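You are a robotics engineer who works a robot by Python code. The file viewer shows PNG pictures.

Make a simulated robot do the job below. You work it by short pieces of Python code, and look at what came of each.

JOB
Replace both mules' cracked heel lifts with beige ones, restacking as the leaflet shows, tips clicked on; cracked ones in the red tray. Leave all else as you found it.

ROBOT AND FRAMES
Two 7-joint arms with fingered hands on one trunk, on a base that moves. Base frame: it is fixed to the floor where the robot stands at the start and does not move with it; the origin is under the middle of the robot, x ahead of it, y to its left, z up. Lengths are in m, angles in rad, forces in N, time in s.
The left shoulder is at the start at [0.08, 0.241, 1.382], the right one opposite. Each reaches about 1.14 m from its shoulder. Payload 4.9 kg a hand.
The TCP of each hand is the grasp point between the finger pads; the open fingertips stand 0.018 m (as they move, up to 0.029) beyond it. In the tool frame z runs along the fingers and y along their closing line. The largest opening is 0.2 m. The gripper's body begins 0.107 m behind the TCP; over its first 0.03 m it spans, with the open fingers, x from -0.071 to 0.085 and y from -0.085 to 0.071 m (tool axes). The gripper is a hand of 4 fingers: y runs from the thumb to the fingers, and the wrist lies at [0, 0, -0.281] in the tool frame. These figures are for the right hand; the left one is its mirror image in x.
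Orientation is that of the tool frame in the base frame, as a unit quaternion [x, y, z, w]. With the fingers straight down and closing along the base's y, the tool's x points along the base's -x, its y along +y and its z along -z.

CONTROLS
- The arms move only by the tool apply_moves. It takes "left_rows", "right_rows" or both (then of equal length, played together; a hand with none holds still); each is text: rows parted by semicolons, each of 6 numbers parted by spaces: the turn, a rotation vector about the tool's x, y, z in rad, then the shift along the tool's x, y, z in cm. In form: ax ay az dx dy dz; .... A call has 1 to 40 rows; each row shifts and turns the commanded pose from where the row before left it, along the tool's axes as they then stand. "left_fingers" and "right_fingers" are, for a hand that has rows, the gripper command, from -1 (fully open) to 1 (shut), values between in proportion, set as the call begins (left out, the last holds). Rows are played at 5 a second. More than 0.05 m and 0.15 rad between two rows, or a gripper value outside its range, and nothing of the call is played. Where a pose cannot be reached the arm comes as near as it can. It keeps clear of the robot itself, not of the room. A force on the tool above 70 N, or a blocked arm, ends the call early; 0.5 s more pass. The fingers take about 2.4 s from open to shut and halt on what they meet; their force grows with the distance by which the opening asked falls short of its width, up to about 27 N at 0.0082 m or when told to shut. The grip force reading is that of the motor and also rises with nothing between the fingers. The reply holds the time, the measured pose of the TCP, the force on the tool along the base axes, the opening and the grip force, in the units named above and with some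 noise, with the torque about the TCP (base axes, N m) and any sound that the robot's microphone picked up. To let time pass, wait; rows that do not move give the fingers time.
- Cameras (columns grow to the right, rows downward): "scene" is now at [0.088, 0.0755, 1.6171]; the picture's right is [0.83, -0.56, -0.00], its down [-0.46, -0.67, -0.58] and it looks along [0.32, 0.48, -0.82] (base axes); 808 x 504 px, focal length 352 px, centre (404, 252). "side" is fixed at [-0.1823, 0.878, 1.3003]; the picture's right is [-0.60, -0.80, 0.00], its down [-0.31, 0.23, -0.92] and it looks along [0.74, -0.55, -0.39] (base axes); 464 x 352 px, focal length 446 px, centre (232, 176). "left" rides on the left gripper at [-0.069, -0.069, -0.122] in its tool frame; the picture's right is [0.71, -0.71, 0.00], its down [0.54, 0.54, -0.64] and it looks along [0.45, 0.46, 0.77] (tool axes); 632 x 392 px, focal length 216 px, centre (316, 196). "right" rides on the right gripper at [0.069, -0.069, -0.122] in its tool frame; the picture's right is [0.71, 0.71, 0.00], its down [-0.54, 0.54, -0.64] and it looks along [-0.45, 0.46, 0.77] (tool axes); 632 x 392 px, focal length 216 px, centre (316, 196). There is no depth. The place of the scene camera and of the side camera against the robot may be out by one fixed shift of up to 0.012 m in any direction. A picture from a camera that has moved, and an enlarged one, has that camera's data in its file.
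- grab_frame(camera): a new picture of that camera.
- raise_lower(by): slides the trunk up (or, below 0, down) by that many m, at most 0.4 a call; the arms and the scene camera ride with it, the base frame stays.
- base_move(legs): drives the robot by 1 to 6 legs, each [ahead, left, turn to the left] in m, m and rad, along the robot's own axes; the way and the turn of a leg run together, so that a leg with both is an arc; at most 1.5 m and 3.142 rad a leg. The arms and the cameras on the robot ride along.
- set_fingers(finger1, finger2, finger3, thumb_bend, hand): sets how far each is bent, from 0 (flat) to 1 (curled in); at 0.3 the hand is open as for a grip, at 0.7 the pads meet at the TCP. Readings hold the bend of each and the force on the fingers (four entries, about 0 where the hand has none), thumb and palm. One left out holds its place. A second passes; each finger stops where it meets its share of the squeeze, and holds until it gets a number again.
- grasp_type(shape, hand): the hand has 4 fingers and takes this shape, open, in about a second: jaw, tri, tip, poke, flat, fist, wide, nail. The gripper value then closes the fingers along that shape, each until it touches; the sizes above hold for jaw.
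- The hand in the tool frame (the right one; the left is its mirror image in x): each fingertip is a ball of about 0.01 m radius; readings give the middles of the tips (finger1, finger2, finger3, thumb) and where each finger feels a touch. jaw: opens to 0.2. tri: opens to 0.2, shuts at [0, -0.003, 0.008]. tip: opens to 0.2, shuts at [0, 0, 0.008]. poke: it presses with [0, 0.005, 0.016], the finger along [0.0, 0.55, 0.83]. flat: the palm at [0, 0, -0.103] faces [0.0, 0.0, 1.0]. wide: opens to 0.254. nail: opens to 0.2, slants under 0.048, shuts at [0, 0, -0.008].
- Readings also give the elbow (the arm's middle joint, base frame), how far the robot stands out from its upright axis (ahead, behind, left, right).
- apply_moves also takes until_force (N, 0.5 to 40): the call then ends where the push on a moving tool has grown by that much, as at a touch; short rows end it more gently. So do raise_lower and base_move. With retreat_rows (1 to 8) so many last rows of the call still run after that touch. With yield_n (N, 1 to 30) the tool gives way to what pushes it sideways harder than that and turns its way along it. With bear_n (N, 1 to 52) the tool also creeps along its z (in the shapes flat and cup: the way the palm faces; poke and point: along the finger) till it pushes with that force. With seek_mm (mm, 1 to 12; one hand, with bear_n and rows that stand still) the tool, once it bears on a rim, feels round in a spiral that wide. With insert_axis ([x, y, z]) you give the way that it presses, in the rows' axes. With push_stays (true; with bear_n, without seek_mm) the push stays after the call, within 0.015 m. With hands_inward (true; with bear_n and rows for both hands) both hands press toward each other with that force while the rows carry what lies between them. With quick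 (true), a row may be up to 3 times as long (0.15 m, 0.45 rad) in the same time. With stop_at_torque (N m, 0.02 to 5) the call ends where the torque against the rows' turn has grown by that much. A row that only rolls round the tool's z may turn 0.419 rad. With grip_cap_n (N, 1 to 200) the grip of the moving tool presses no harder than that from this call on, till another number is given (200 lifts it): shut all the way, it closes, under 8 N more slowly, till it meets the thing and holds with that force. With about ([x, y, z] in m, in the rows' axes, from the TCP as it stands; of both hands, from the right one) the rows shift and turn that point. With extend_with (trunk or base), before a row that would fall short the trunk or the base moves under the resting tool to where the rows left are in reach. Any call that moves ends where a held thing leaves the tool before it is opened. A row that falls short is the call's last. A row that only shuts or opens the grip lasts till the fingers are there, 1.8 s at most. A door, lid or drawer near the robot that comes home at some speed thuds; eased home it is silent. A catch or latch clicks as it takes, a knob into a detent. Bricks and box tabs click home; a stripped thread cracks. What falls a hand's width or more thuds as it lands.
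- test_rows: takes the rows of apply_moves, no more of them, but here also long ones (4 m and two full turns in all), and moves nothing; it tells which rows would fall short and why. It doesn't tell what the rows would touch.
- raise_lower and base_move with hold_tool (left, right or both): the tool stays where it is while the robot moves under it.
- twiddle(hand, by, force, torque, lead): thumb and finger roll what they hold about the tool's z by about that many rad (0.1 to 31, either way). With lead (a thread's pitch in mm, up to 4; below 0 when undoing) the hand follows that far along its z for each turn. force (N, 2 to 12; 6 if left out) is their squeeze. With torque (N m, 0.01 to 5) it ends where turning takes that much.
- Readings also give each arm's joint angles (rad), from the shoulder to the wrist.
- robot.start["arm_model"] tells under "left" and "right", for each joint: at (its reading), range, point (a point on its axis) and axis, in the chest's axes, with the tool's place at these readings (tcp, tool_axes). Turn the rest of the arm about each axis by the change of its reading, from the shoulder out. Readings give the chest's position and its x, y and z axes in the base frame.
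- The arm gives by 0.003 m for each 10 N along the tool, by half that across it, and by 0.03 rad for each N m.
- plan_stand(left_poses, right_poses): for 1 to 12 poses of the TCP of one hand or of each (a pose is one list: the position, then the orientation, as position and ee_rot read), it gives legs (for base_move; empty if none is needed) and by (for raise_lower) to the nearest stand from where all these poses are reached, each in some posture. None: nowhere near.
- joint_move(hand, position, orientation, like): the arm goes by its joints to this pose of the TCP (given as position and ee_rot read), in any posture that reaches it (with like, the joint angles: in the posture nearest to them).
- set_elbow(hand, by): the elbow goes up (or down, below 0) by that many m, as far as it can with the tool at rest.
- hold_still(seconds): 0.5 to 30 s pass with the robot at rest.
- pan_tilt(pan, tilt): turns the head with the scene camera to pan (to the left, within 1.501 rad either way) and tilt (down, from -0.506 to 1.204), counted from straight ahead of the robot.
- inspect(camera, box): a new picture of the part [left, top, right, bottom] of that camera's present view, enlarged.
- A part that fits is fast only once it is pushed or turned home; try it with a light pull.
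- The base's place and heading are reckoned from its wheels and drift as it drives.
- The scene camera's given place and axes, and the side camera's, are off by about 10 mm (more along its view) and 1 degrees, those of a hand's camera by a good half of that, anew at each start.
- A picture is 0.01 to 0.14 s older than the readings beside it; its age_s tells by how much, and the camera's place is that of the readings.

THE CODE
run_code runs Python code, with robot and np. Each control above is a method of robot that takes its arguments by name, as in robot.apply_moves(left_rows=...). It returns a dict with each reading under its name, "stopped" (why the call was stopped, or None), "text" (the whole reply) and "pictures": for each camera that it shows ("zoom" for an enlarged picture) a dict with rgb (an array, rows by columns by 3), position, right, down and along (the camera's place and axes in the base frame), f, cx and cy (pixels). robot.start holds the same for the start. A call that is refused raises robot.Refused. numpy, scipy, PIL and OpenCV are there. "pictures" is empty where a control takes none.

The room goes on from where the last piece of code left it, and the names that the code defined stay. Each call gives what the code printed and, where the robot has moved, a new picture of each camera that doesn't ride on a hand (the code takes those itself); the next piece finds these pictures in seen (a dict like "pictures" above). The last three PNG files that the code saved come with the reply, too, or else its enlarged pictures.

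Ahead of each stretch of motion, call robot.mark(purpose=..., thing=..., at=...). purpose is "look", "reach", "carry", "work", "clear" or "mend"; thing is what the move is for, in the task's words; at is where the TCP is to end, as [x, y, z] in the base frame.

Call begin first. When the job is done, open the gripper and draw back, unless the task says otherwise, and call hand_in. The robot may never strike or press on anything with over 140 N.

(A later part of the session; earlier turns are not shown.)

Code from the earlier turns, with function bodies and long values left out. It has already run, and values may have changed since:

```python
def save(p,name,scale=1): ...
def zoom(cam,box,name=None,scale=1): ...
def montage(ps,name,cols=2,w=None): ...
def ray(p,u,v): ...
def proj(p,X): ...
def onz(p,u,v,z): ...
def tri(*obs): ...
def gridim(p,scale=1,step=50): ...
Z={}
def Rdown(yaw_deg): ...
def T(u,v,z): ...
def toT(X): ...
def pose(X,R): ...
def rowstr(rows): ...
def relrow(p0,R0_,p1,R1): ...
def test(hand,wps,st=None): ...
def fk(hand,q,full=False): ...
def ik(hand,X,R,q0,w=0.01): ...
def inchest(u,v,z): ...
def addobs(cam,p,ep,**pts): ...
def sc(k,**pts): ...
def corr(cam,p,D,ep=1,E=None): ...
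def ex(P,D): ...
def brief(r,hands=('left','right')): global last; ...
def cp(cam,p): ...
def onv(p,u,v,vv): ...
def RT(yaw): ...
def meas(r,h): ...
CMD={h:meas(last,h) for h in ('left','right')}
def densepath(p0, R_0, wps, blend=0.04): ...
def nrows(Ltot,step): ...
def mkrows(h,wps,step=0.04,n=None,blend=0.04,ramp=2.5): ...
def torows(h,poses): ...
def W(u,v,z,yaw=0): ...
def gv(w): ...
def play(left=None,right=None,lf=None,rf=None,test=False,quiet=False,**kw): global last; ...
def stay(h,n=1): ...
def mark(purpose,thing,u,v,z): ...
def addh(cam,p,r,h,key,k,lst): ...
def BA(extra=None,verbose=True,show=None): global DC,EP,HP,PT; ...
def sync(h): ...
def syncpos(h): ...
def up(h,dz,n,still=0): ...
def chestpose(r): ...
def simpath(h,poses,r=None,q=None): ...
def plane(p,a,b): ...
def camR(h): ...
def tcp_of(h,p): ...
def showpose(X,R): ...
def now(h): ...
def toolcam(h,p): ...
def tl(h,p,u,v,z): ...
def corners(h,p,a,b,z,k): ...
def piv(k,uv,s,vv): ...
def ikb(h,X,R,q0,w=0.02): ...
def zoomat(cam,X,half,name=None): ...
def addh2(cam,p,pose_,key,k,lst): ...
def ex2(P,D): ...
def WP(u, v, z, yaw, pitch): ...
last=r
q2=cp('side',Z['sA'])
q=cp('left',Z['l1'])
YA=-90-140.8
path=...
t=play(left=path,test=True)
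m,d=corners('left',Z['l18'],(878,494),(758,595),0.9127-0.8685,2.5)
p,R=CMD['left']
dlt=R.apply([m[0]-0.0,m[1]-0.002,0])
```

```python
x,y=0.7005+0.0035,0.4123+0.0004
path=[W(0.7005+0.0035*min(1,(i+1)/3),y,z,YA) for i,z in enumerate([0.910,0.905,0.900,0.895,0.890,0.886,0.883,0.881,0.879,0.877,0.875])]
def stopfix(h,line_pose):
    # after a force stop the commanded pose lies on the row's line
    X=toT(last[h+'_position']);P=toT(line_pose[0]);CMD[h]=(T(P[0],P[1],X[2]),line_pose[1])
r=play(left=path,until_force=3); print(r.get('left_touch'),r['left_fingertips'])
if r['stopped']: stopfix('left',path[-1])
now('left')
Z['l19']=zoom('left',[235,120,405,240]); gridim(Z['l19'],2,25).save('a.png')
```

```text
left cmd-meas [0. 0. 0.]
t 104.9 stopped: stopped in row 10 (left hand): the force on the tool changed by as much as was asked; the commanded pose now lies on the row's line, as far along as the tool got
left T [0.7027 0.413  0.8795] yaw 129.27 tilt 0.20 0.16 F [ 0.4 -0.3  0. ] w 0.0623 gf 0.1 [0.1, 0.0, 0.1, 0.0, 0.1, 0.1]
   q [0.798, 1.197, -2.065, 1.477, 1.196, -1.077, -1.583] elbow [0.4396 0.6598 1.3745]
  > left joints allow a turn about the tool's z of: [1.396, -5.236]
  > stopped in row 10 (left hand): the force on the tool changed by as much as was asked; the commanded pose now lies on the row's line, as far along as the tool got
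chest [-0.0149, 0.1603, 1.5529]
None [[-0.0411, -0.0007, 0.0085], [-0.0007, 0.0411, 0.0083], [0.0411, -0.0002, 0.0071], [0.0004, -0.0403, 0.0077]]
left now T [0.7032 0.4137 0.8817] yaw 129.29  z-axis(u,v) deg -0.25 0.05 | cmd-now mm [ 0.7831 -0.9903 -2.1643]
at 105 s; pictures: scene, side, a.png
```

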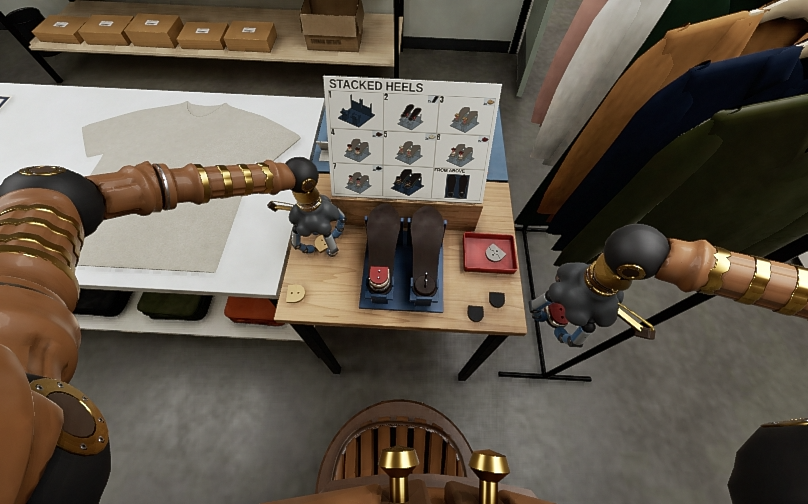

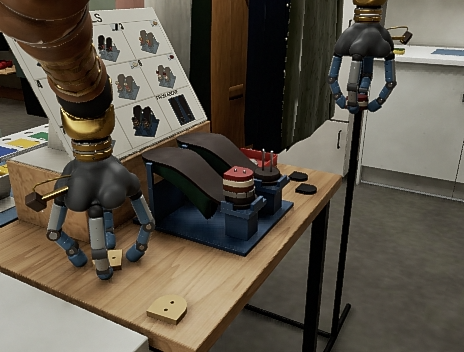

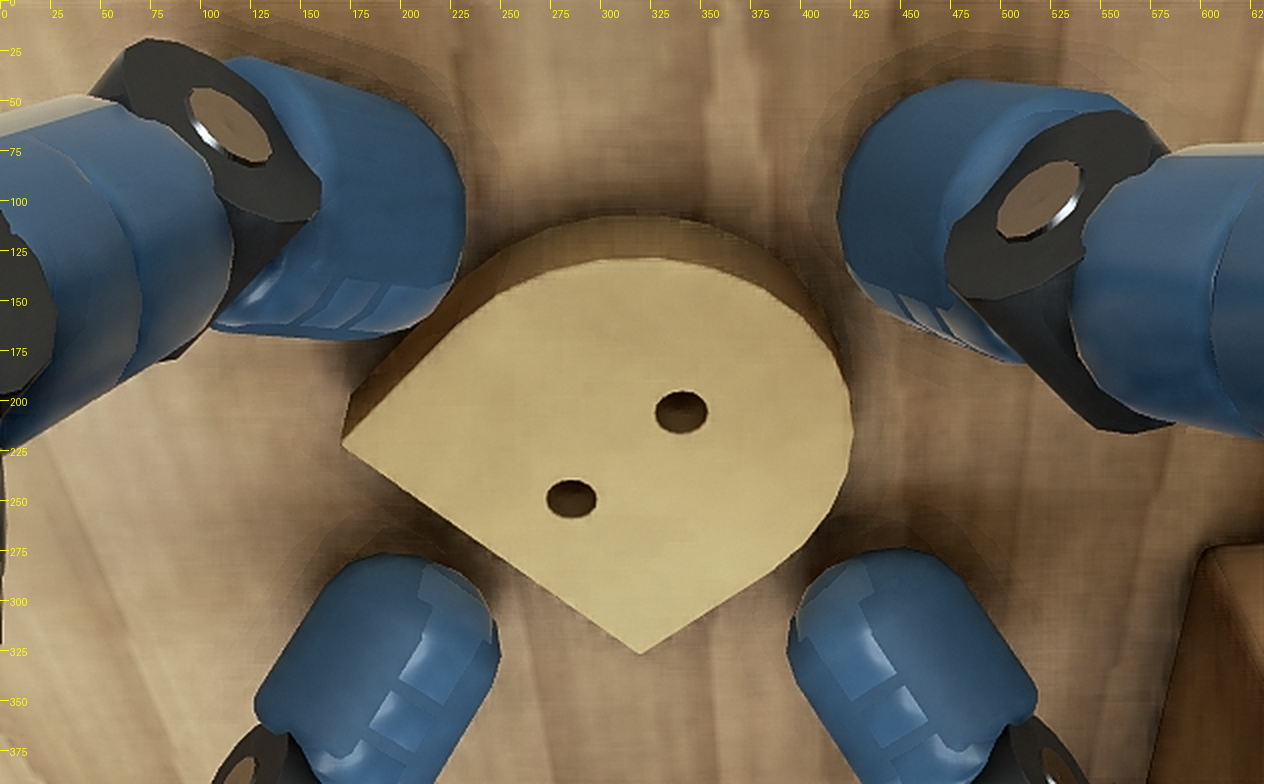

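```python
keep=CMD['left']
r=play(left=stay('left',3),bear_n=4); print(r.get('left_touch'))
r=play(left=stay('left',1),lf=1,bear_n=4,grip_cap_n=7); print(r.get('left_touch'),r['left_fingertips'])
stopfix('left',keep)
Z['l20']=zoom('left',[235,120,405,240]); gridim(Z['l20'],2,25).save('a.png')
```

```text
left cmd-meas [0. 0. 0.]
t 106.0 stopped: None
left T [0.7027 0.4128 0.8793] yaw 129.27 tilt 0.11 0.03 F [-0.2  0.4  4.3] w 0.0619 gf 0.1 [1.1, 1.0, 1.8, 0.1, 0.6, 0.0]
   q [0.798, 1.196, -2.065, 1.473, 1.194, -1.077, -1.587] elbow [0.4374 0.6611 1.3697]
  > left joints allow a turn about the tool's z of: [1.396, -5.236]
chest [-0.0155, 0.1598, 1.553]
[[-0.0392, -0.0015, 0.0187], [0.0032, 0.0384, 0.0184], [0.0392, -0.0012, 0.0187], [0.002, -0.043, 0.0184]]
left cmd-meas [0. 0. 0.]
t 106.7 stopped: None
left T [0.703  0.4131 0.8794] yaw 129.27 tilt 0.20 0.16 F [0.5 0.4 5.5] w 0.0473 gf 0.1 [2.4, 1.4, 1.7, 0.0, 2.0, 0.0]
   q [0.798, 1.197, -2.065, 1.473, 1.194, -1.077, -1.585] elbow [0.4394 0.66   1.3722]
  > left joints allow a turn about the tool's z of: [1.396, -5.236]
chest [-0.0155, 0.1597, 1.553]
[[-0.0314, 0.0003, 0.017], [0.0013, 0.0305, 0.0161], [0.0311, -0.0005, 0.0161], [0.0007, -0.0314, 0.016]] [[-0.0343, 0.0, 0.0082], [0.0004, 0.0329, 0.008], [0.0351, -0.0001, 0.0077], [0.0, -0.0329, 0.0081]]
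at 107 s; pictures: scene, side, a.png
```

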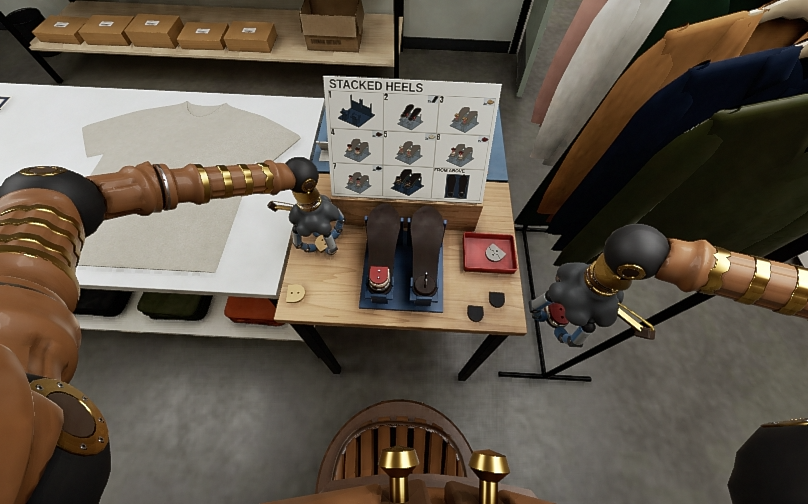

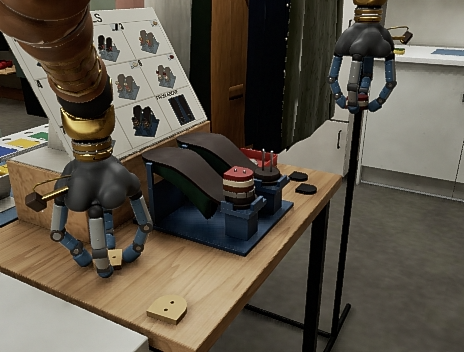

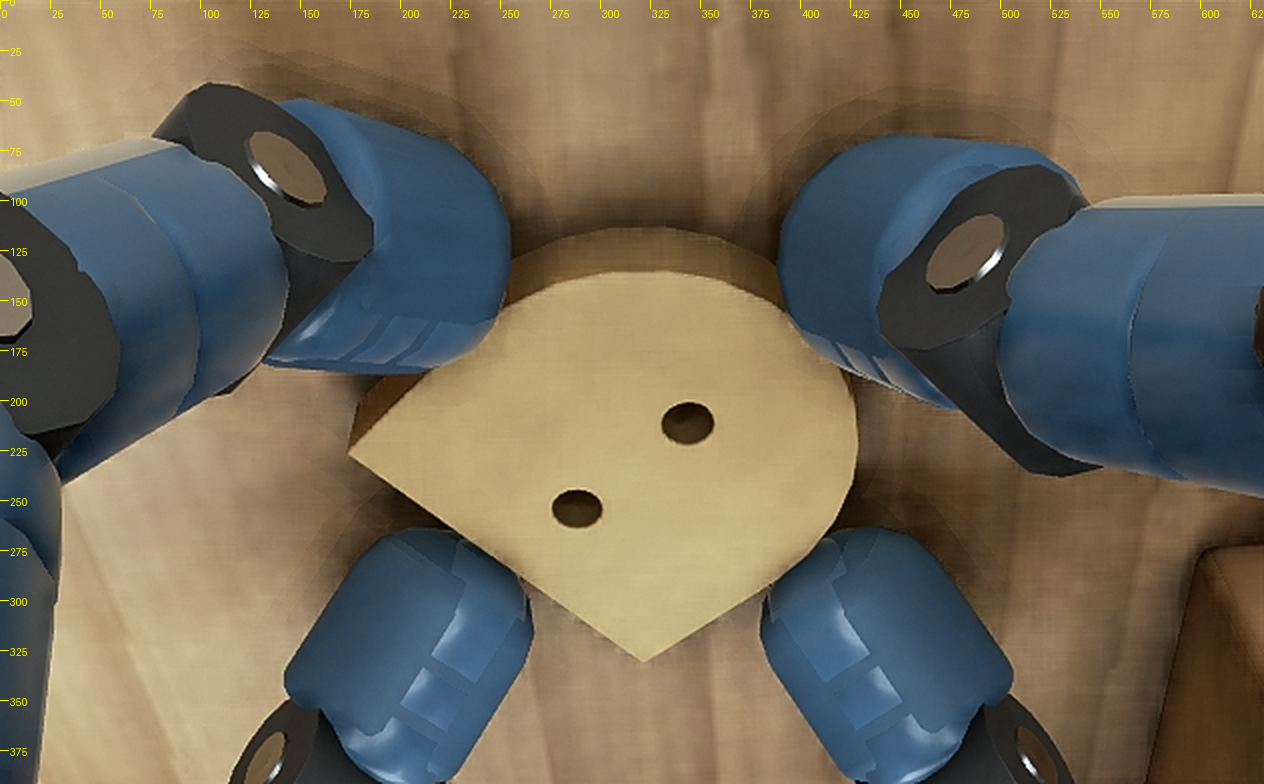

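```python
mark('carry','beige lift',0.5365,0.112,0.98)
r=play(left=stay('left',3)+up('left',0.018,4)); print(r.get('left_touch'),r['left_fingertips'])
Z['l21']=zoom('left',[235,120,405,240]); gridim(Z['l21'],2,25).save('a.png')
Z['s27']=zoom('side',[65,215,150,280]); gridim(Z['s27'],2,25).save('b.png')
```

```text
left cmd-meas [2.0342 0.8322 0.7   ]
t 108.5 stopped: None
left T [0.702  0.4119 0.8967] yaw 129.27 tilt 0.20 0.16 F [-0.7  0.2  0.4] w 0.0473 gf 7.2 [5.4, 5.8, 5.5, 0.0, 6.0, 0.0]
   q [0.812, 1.218, -2.054, 1.517, 1.197, -1.1, -1.569] elbow [0.4375 0.6666 1.3818]
  > left joints allow a turn about the tool's z of: [1.396, -5.236]
chest [-0.0152, 0.1601, 1.553]
[[-0.0243, 0.0011, 0.0084], [0.0002, 0.0252, 0.0094], [0.0262, 0.0012, 0.0087], [0.0007, -0.024, 0.0088]] [[-0.0327, -0.0001, 0.0076], [0.0004, 0.0318, 0.0075], [0.0339, -0.0001, 0.0065], [0.0001, -0.0311, 0.0082]]
at 109 s; pictures: scene, side, a.png, b.png
```

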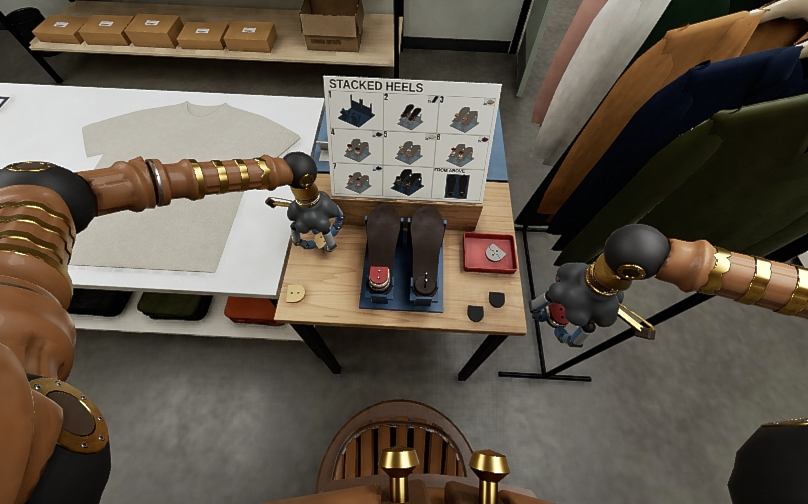

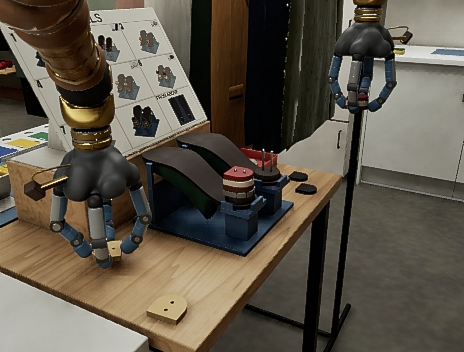

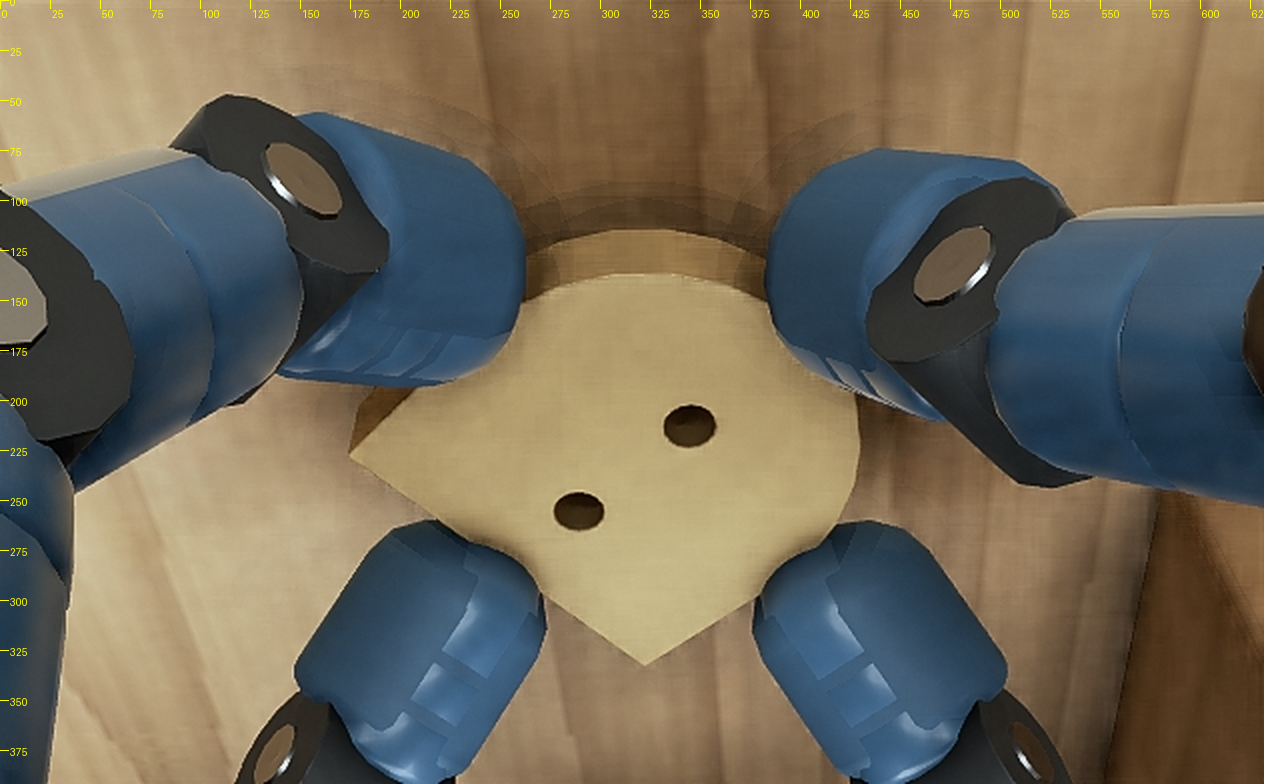

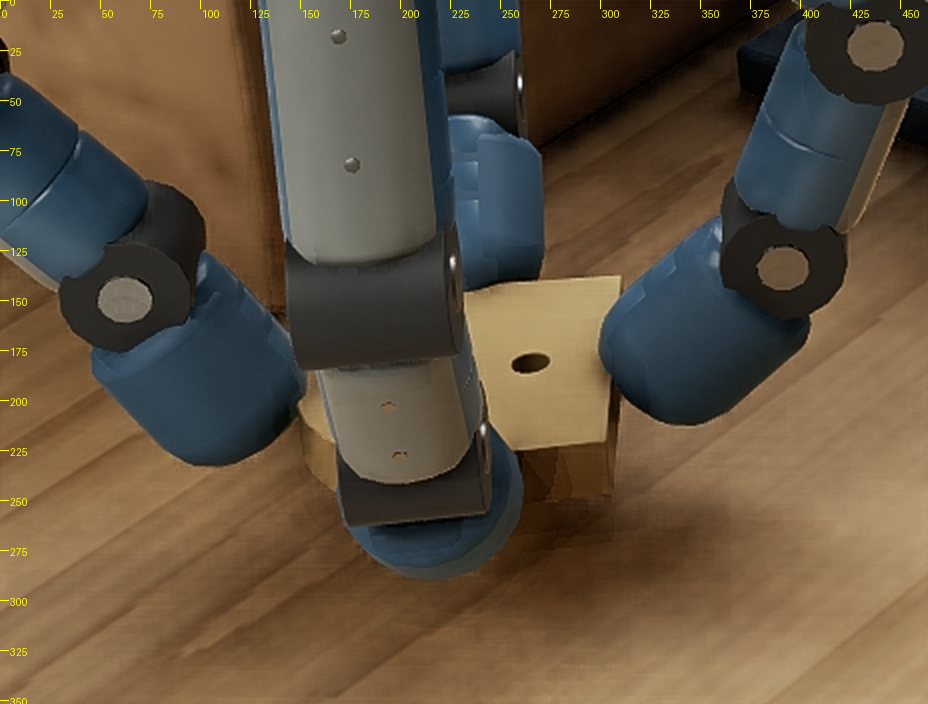

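```python
mh,dh=corners('left',Z['l21'],(690,426),(579,511),0.0088,2); corners('left',Z['l21'],(349,456),(645,666),0.0088,2)
hu,hv=0.536+0.0021-mh[1]+0.0005,0.112-0.00005-mh[0]
print(hu,hv)
path=mkrows('left',[W(0.700,0.4127,1.02,YA),W(0.62,0.36,1.06,-195),W(hu,hv,1.06,-90),W(hu,hv,1.024,-90)],step=0.036,blend=[0.04,0.06,0.03],ramp=3.5)
t=play(left=path,test=True); print(len(path),t)
if t.startswith('every'):
    r=play(left=path); now('left'); print(r.get('left_touch'))
    Z['l22']=zoom('left',[235,100,405,240]); gridim(Z['l22'],2.5,25).save('a.png')
    Z['s28']=zoom('side',[230,120,308,179]); gridim(Z['s28'],3,25).save('b.png')
```

```text
mid [-0.41  1.42  8.8 ] len 17.72 ang 91.15
mid [-0.7  22.97  8.8 ] len 48.91 ang 0.80
0.5371821448968098 0.1123594609260129
29 every row is in reach
left fingertips at the last pose, as now bent (base frame): [[0.454, 0.295, 1.014], [0.469, 0.338, 1.015], [0.426, 0.356, 1.015], [0.412, 0.312, 1.014]]
left cmd-meas [1.6791 0.4189 3.6   ]
t 115.4 stopped: None
left T [0.5355 0.1119 1.0204] yaw -90.10 tilt 0.00 -0.00 F [-0.4 -0.  -0.3] w 0.0473 gf 6.7 [5.2, 5.6, 5.1, 0.0, 5.4, 0.0]
   q [0.487, 0.932, -1.716, 1.955, 0.923, -1.684, 1.475] elbow [0.4607 0.5221 1.2842]
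  > left joints allow a turn about the tool's z of: [4.712, -1.92]
chest [-0.0155, 0.1586, 1.5527]
left now T [0.5371 0.1129 1.0213] yaw -90.24  z-axis(u,v) deg 0.13 0.08 | cmd-now mm [ 0.0486 -0.5597  2.7411]
[[-0.0246, 0.0011, 0.009], [-0.0002, 0.0248, 0.009], [0.0258, 0.0009, 0.0095], [0.0009, -0.024, 0.0088]]
at 115 s; pictures: scene, side, a.png, b.png
```

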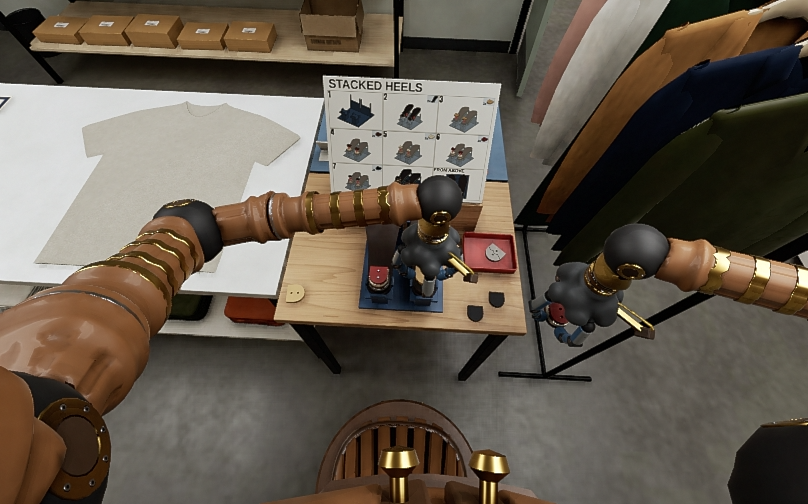

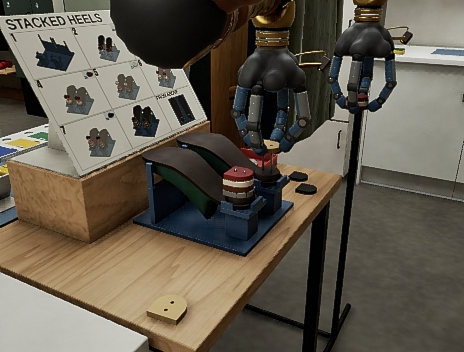

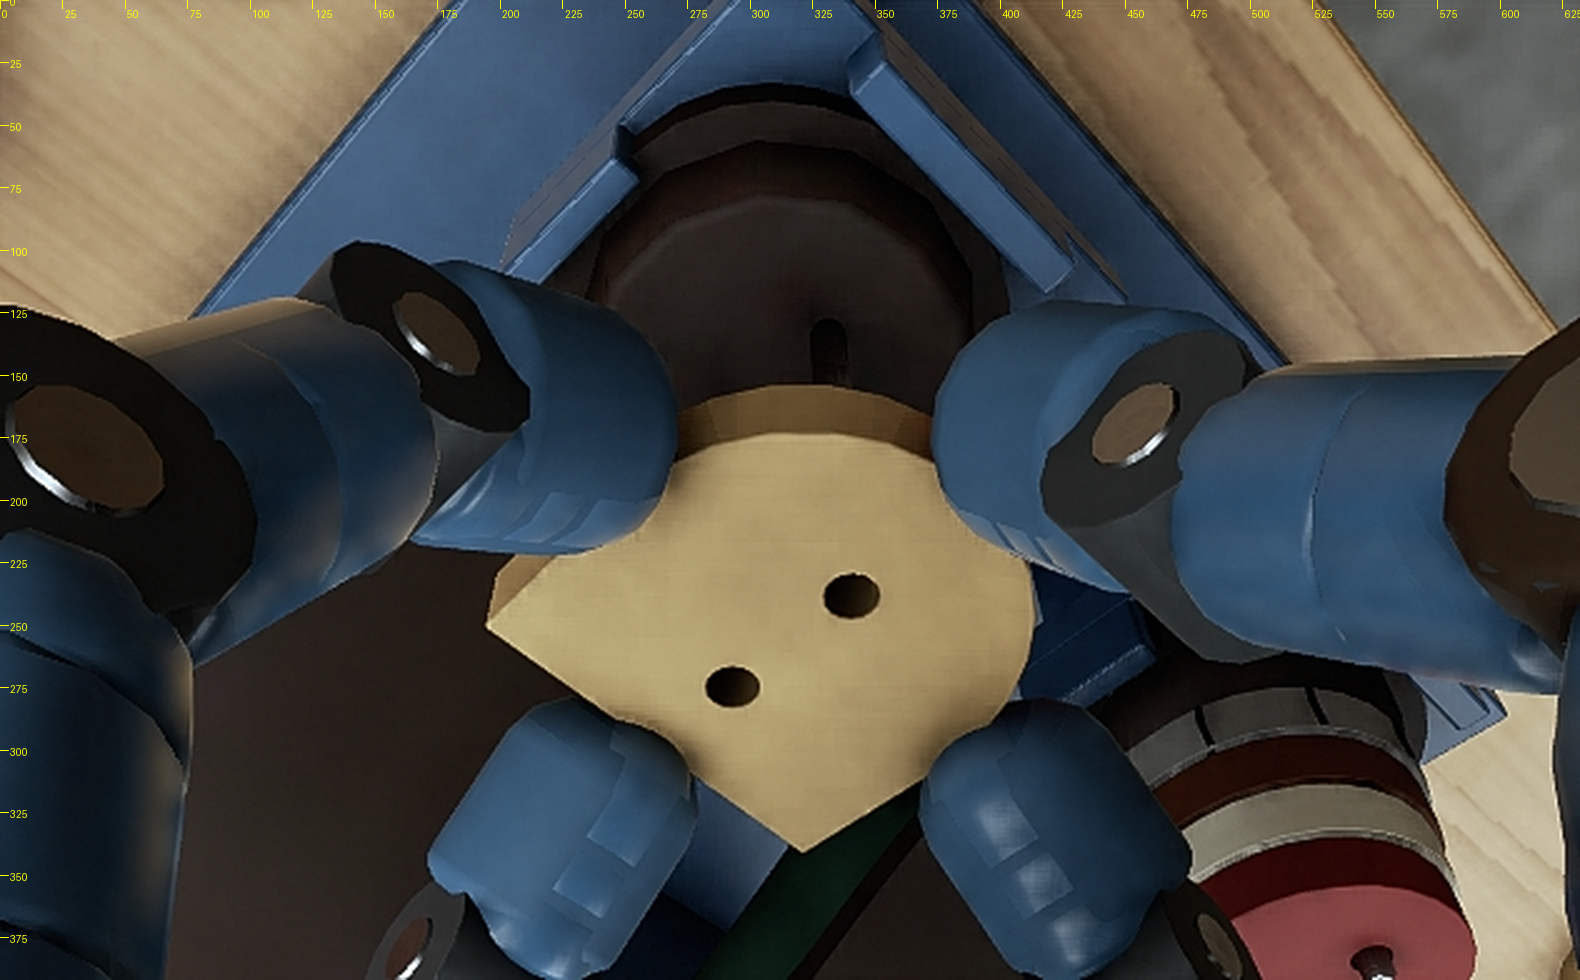

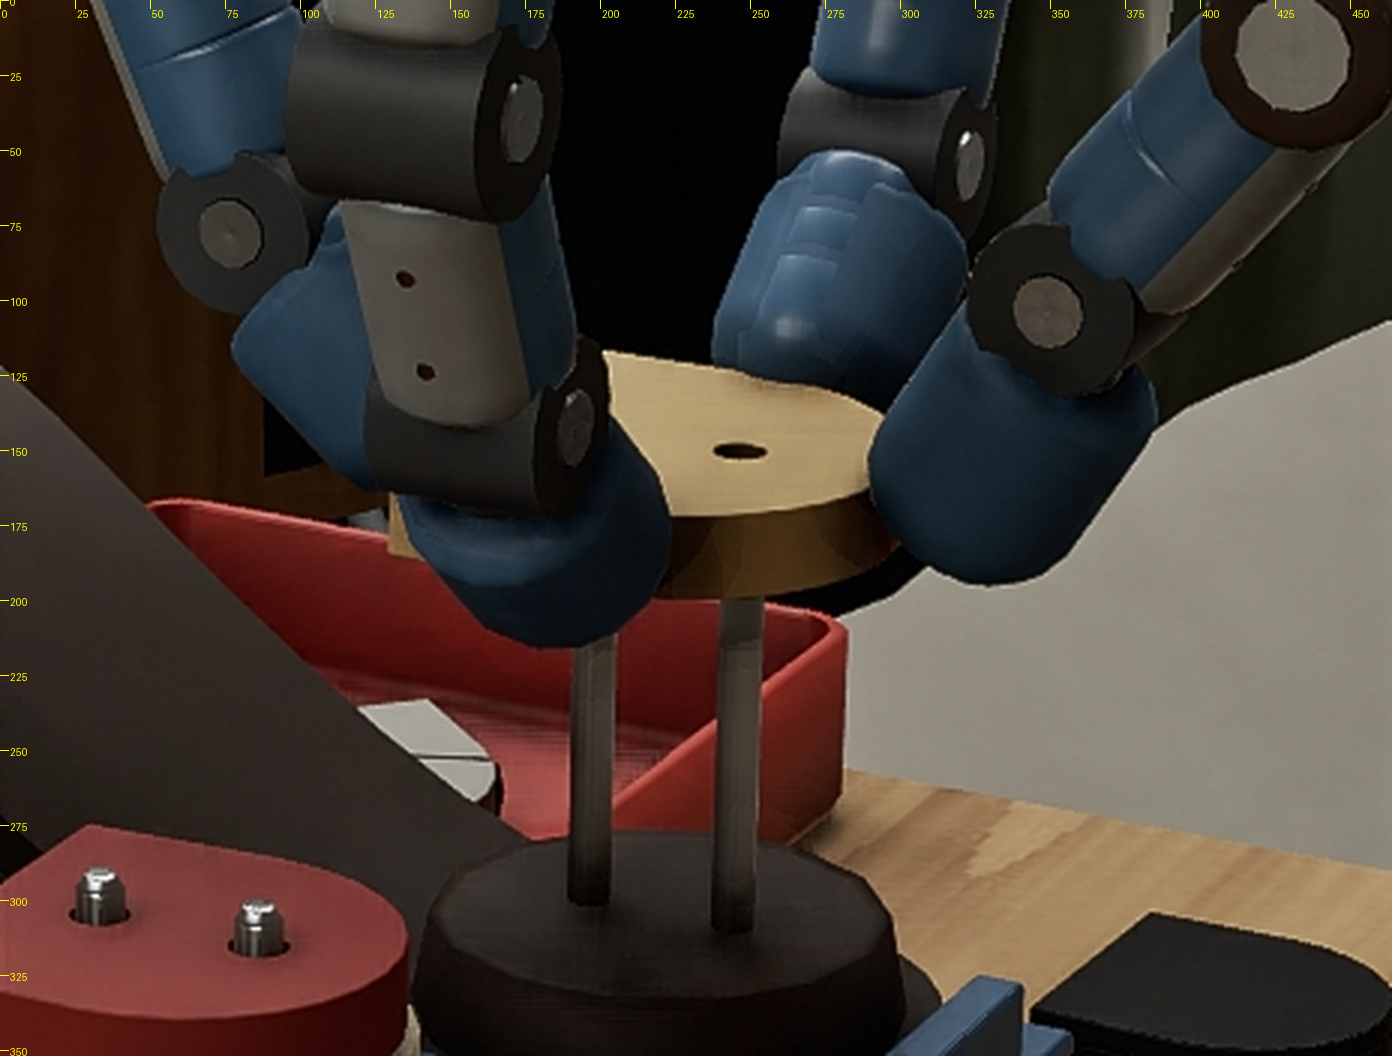

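```python
def align(h,p,k,hole,pinbase,ztool,side,sk,shole,spin_lo,spin_hi,Rcmd):
    # hand camera: lateral error across its view; side camera: across its view
    Hh=tl(h,p,hole[0]/k,hole[1]/k,ztool[0]);Pp=tl(h,p,pinbase[0]/k,pinbase[1]/k,ztool[1])
    e=toT(Rcmd.apply(np.r_[(Hh-Pp)[:2],0]))[:2]
    cam=toT(Rcmd.apply(np.r_[toolcam(h,p)['position'][:2]-Hh[:2],0]))[:2];cam/=np.linalg.norm(cam);n1=np.array([-cam[1],cam[0]])
    xl=spin_lo[0]+(spin_hi[0]-spin_lo[0])*(shole[1]-spin_lo[1])/(spin_hi[1]-spin_lo[1])
    q=cp('side',side);dist=(T(0.53,0.17,1.0)-q['position'])@q['along'];es=(shole[0]-xl)/sk*dist/q['f'];n2=toT(q['right'])[:2]
    sol=np.linalg.solve(np.array([n1,n2]),[e@n1,es])
    print('hand cam error (u,v) mm',(e*1000).round(2),' side across mm %.2f'%(es*1000),' combined',(sol*1000).round(2));return sol
sol=align('left',Z['l22'],2.5,(851,595),(828,338),(0.0088,1.0212-0.9541),Z['s28'],3,(740,451),(733,930),(742,620),CMD['left'][1])
corners('left',Z['l22'],(851,595),(733,687),0.0088,2.5)
print(onv(cp('side',Z['s28']),740/3,451/3,0.1125))
```

```text
hand cam error (u,v) mm [ 0.01 -0.01]  side across mm -0.73  combined [0.51 0.59]
mid [-0.55  1.39  8.8 ] len 17.73 ang 90.65
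[0.5298 0.1125 1.0114]
at 115 s; pictures: none, as the robot has not moved
```

```python
mark('work','beige lift onto the right mule',0.537,0.112,0.978)
u0,v0=hu-0.0003,hv-0.0003
path=[W(u0,v0,z,-90) for z in (1.022,1.0195,1.017,1.0145,1.012,1.009,1.006)]
r=play(left=path,until_force=3); print(r.get('left_touch'))
if r['stopped']: stopfix('left',path[-1])
Z['l23']=zoom('left',[235,120,405,240]); gridim(Z['l23'],2,25).save('a.png')
Z['s29']=zoom('side',[230,120,308,179]); gridim(Z['s29'],2,25).save('b.png')
```

```text
left cmd-meas [0.678  0.9898 1.9   ]
t 117.3 stopped: None
left T [0.5362 0.1111 1.0041] yaw -90.10 tilt 0.10 0.06 F [-0.5 -0.1 -0.3] w 0.0473 gf 6.9 [5.1, 5.7, 5.2, 0.0, 5.6, 0.0]
   q [0.489, 0.913, -1.737, 1.929, 0.899, -1.662, 1.463] elbow [0.4538 0.5206 1.273 ]
  > left joints allow a turn about the tool's z of: [4.887, -1.92]
chest [-0.0155, 0.1586, 1.5527]
[[-0.0247, 0.0009, 0.0097], [0.0001, 0.0255, 0.0095], [0.0264, 0.0013, 0.0085], [0.0011, -0.024, 0.0097]]
at 117 s; pictures: scene, side, a.png, b.png
```

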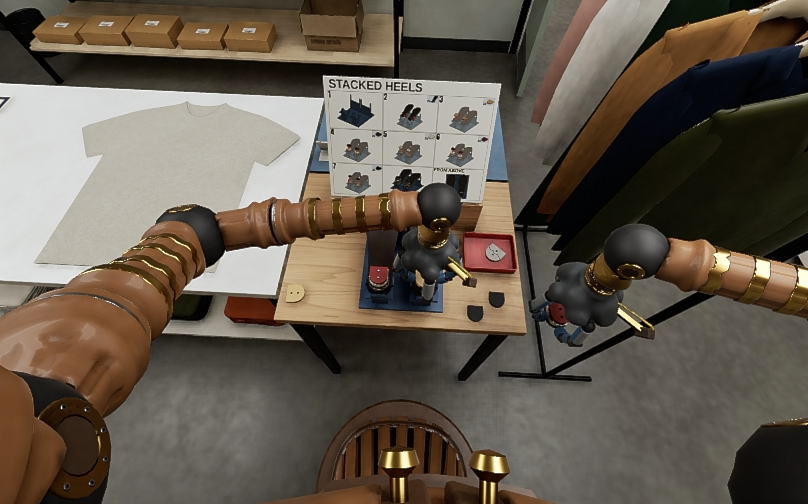

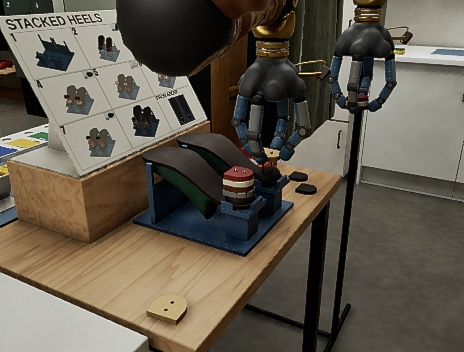

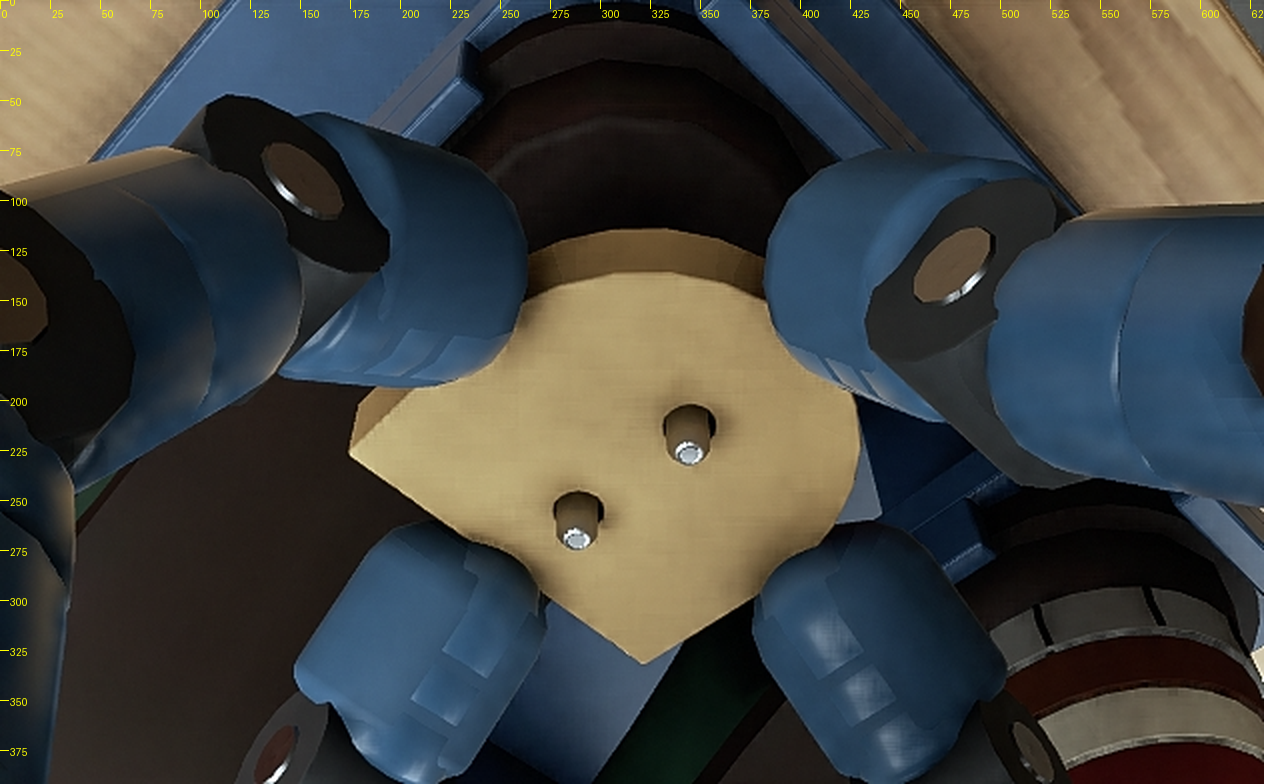

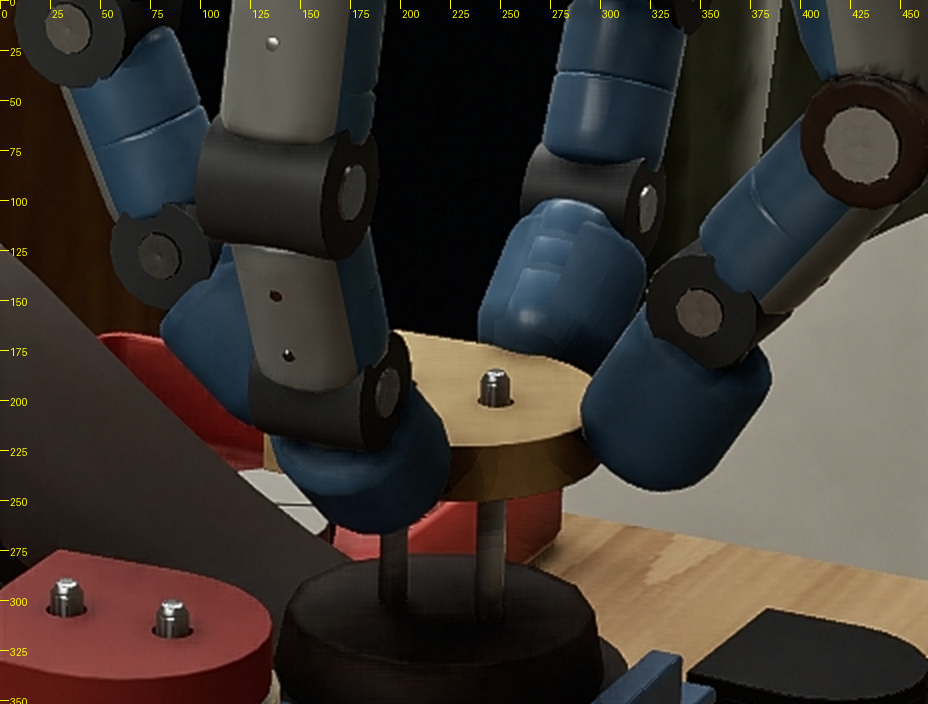

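```python
path=[W(u0-0.0005*(i+1)/6,v0,z,-90) for i,z in enumerate((1.001,0.996,0.991,0.986,0.9825,0.980))]
r=play(left=path,until_force=4); print(r.get('left_touch'))
if r['stopped']: stopfix('left',path[-1])
mark('clear','beige lift',0.62,0.48,1.06)
r=play(left=stay('left',2),lf=gv(0.060)); print(r.get('left_touch'))
Z['l24']=zoom('left',[235,120,405,240]); gridim(Z['l24'],2,25).save('a.png')
Z['s30']=zoom('side',[230,135,308,194]); gridim(Z['s30'],2,25).save('b.png')
```

```text
left cmd-meas [0. 0. 0.]
t 119.2 stopped: stopped in row 6 (left hand): the force on the tool changed by as much as was asked; the commanded pose now lies on the row's line, as far along as the tool got
left T [0.535  0.1121 0.9818] yaw -90.10 tilt 0.00 -0.00 F [ 1.1 -0.3 -1.8] w 0.0472 gf 7.1 [4.9, 5.7, 5.4, 0.1, 5.1, 0.0]
   q [0.497, 0.897, -1.772, 1.895, 0.871, -1.621, 1.449] elbow [0.4517 0.5224 1.2684]
  > left joints allow a turn about the tool's z of: [4.887, -2.094]
  > stopped in row 6 (left hand): the force on the tool changed by as much as was asked; the commanded pose now lies on the row's line, as far along as the tool got
chest [-0.0152, 0.1583, 1.553]
[[-0.0253, 0.0009, 0.0099], [-0.0001, 0.0248, 0.009], [0.0259, 0.0014, 0.0088], [0.0013, -0.0246, 0.0089]]
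left cmd-meas [ 1.5002  0.2745 -0.3   ]
t 120.9 stopped: None
left T [0.5349 0.1118 0.9821] yaw -90.10 tilt 0.00 -0.00 F [-0.1 -0.7 -0.6] w 0.0619 gf 0.0 [0.0, 0.0, 0.0, 0.0, 0.0, 0.0]
   q [0.496, 0.899, -1.77, 1.895, 0.873, -1.621, 1.449] elbow [0.4517 0.5224 1.2684]
  > left joints allow a turn about the tool's z of: [4.887, -2.094]
chest [-0.0153, 0.1582, 1.553]
None
at 121 s; pictures: scene, side, a.png, b.png
```

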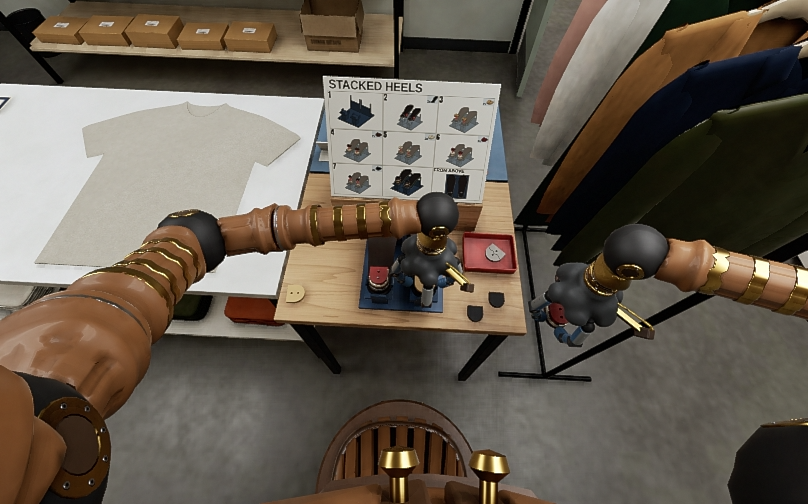

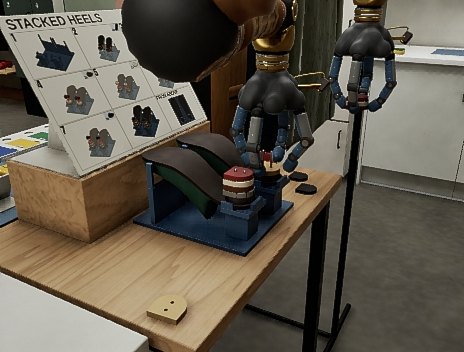

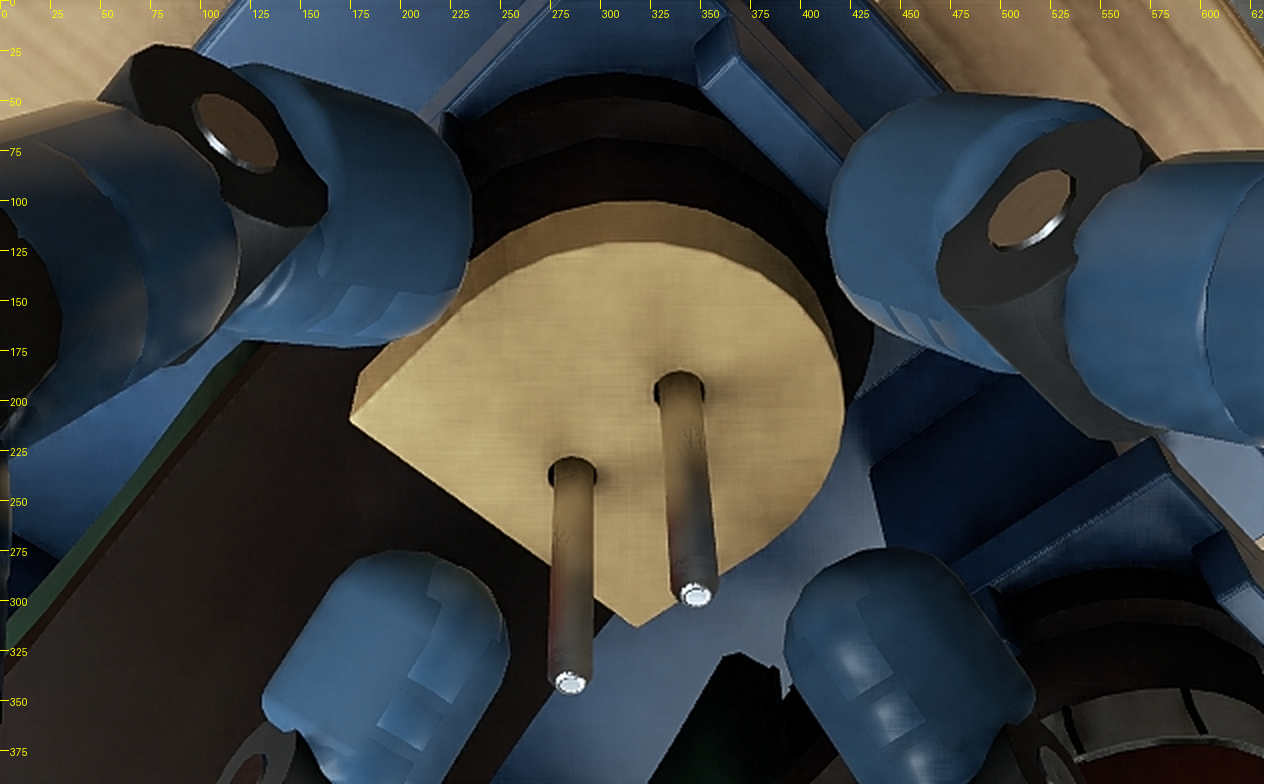

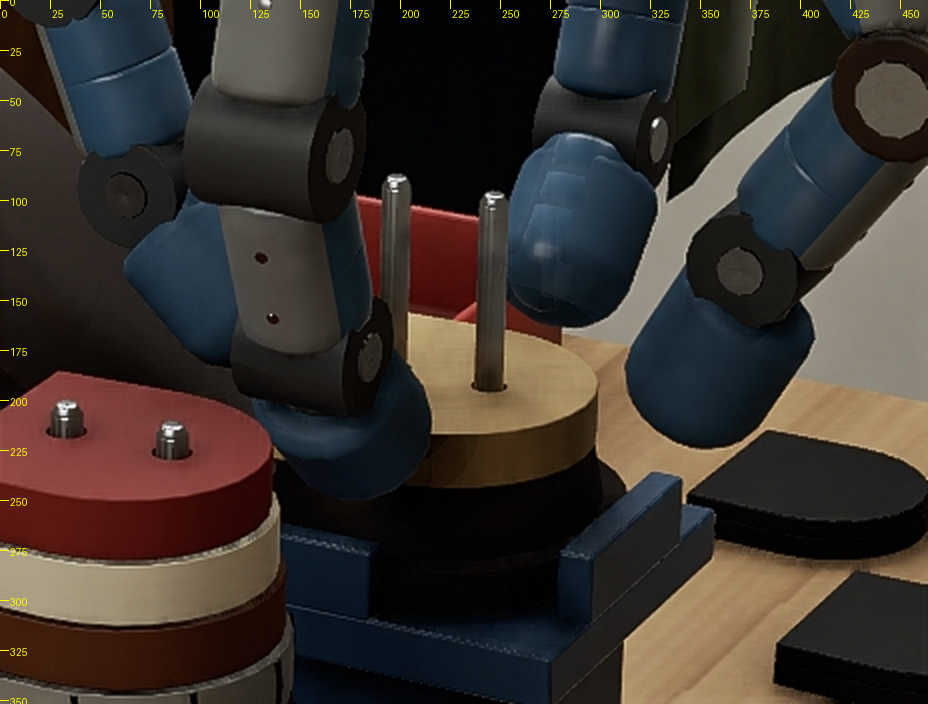

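```python
WAIT=(0.60,0.47,1.06)
pl_=mkrows('left',[W(0.5364,0.112,1.055,-90),W(*WAIT,-90)],step=0.036,blend=0.025,ramp=3)
pr_=mkrows('right',[W(0.47,0.03,1.052),W(0.5371,0.113,1.052),W(0.5371,0.113,1.021)],step=0.028,blend=[0.08,0.025],ramp=4)
pr_=stay('right',4)+pr_
n=max(len(pl_),len(pr_))
print(len(pl_),len(pr_),[round(float(np.linalg.norm((pl_[min(i,len(pl_)-1)][0]-pr_[min(i,len(pr_)-1)][0])[:2])),2) for i in range(n)])
print(simpath('left',pl_)[-1])
t=play(left=pl_,right=pr_,test=True); print(t)
if 'short' not in t:
    mark('carry','brown, cream and red lifts back onto the right mule',0.5371,0.113,0.981)
    r=play(left=pl_,right=pr_); now('right'); print(r.get('right_touch'))
    Z['r20']=zoom('right',[235,110,405,260]); gridim(Z['r20'],2.5,25).save('a.png')
    Z['s31']=zoom('side',[230,120,308,179]); gridim(Z['s31'],3,25).save('b.png')
```

```text
14 18 [0.3, 0.3, 0.3, 0.34, 0.37, 0.39, 0.41, 0.42, 0.42, 0.43, 0.44, 0.44, 0.42, 0.4, 0.38, 0.36, 0.36, 0.36]
(array([0.6 , 0.47, 1.06]), array([0.3021, 0.7576, 1.3679]), array([ 1.2257,  1.1601, -1.8098,  2.026 ,  1.1028, -1.55  ,  0.8573]), np.float64(4.600120458556501e-06))
every row is in reach
left fingertips at the last pose, as now bent (base frame): [[0.365, 0.64, 1.052], [0.385, 0.693, 1.052], [0.332, 0.713, 1.052], [0.312, 0.66, 1.052]]
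right fingertips at the last pose, as now bent (base frame): [[0.416, 0.313, 1.012], [0.432, 0.356, 1.012], [0.472, 0.338, 1.012], [0.457, 0.298, 1.011]]
left cmd-meas [ 1.5512  0.29   -0.4   ]
right cmd-meas [-1.4112  2.6567  0.    ]
t 125.7 stopped: None
left T [0.5984 0.4697 1.0604] yaw -90.10 tilt -0.03 -0.16 F [-0.5 -0.3  0.9] w 0.0622 gf 0.0 [0.0, 0.1, 0.0, 0.0, 0.1, 0.0]
   q [1.232, 1.154, -1.808, 2.054, 1.091, -1.566, 0.873] elbow [0.2994 0.7614 1.3613]
right T [0.5385 0.1103 1.021 ] yaw -0.11 tilt 0.09 -0.14 F [ 0.  -0.9  0.2] w 0.0424 gf 9.7 [8.4, 11.7, 7.9, 0.0, 10.6, 0.0]
   q [0.656, 1.089, -1.876, 2.049, 1.005, -1.548, -0.096] elbow [ 0.4609 -0.2959  1.3365]
  > left joints allow a turn about the tool's z of: [4.014, -2.443]
  > right joints allow a turn about the tool's z of: [3.491, -3.142]
chest [-0.0163, 0.1627, 1.5541]
right now T [0.5405 0.1112 1.0196] yaw -0.10  z-axis(u,v) deg -0.06 0.01 | cmd-now mm [-3.4132  1.777   1.3619]
[[0.023, 0.0011, 0.0079], [-0.0033, 0.0254, 0.0088], [-0.0246, -0.0006, 0.0079], [-0.0012, -0.024, 0.0082]]
at 126 s; pictures: scene, side, a.png, b.png
```

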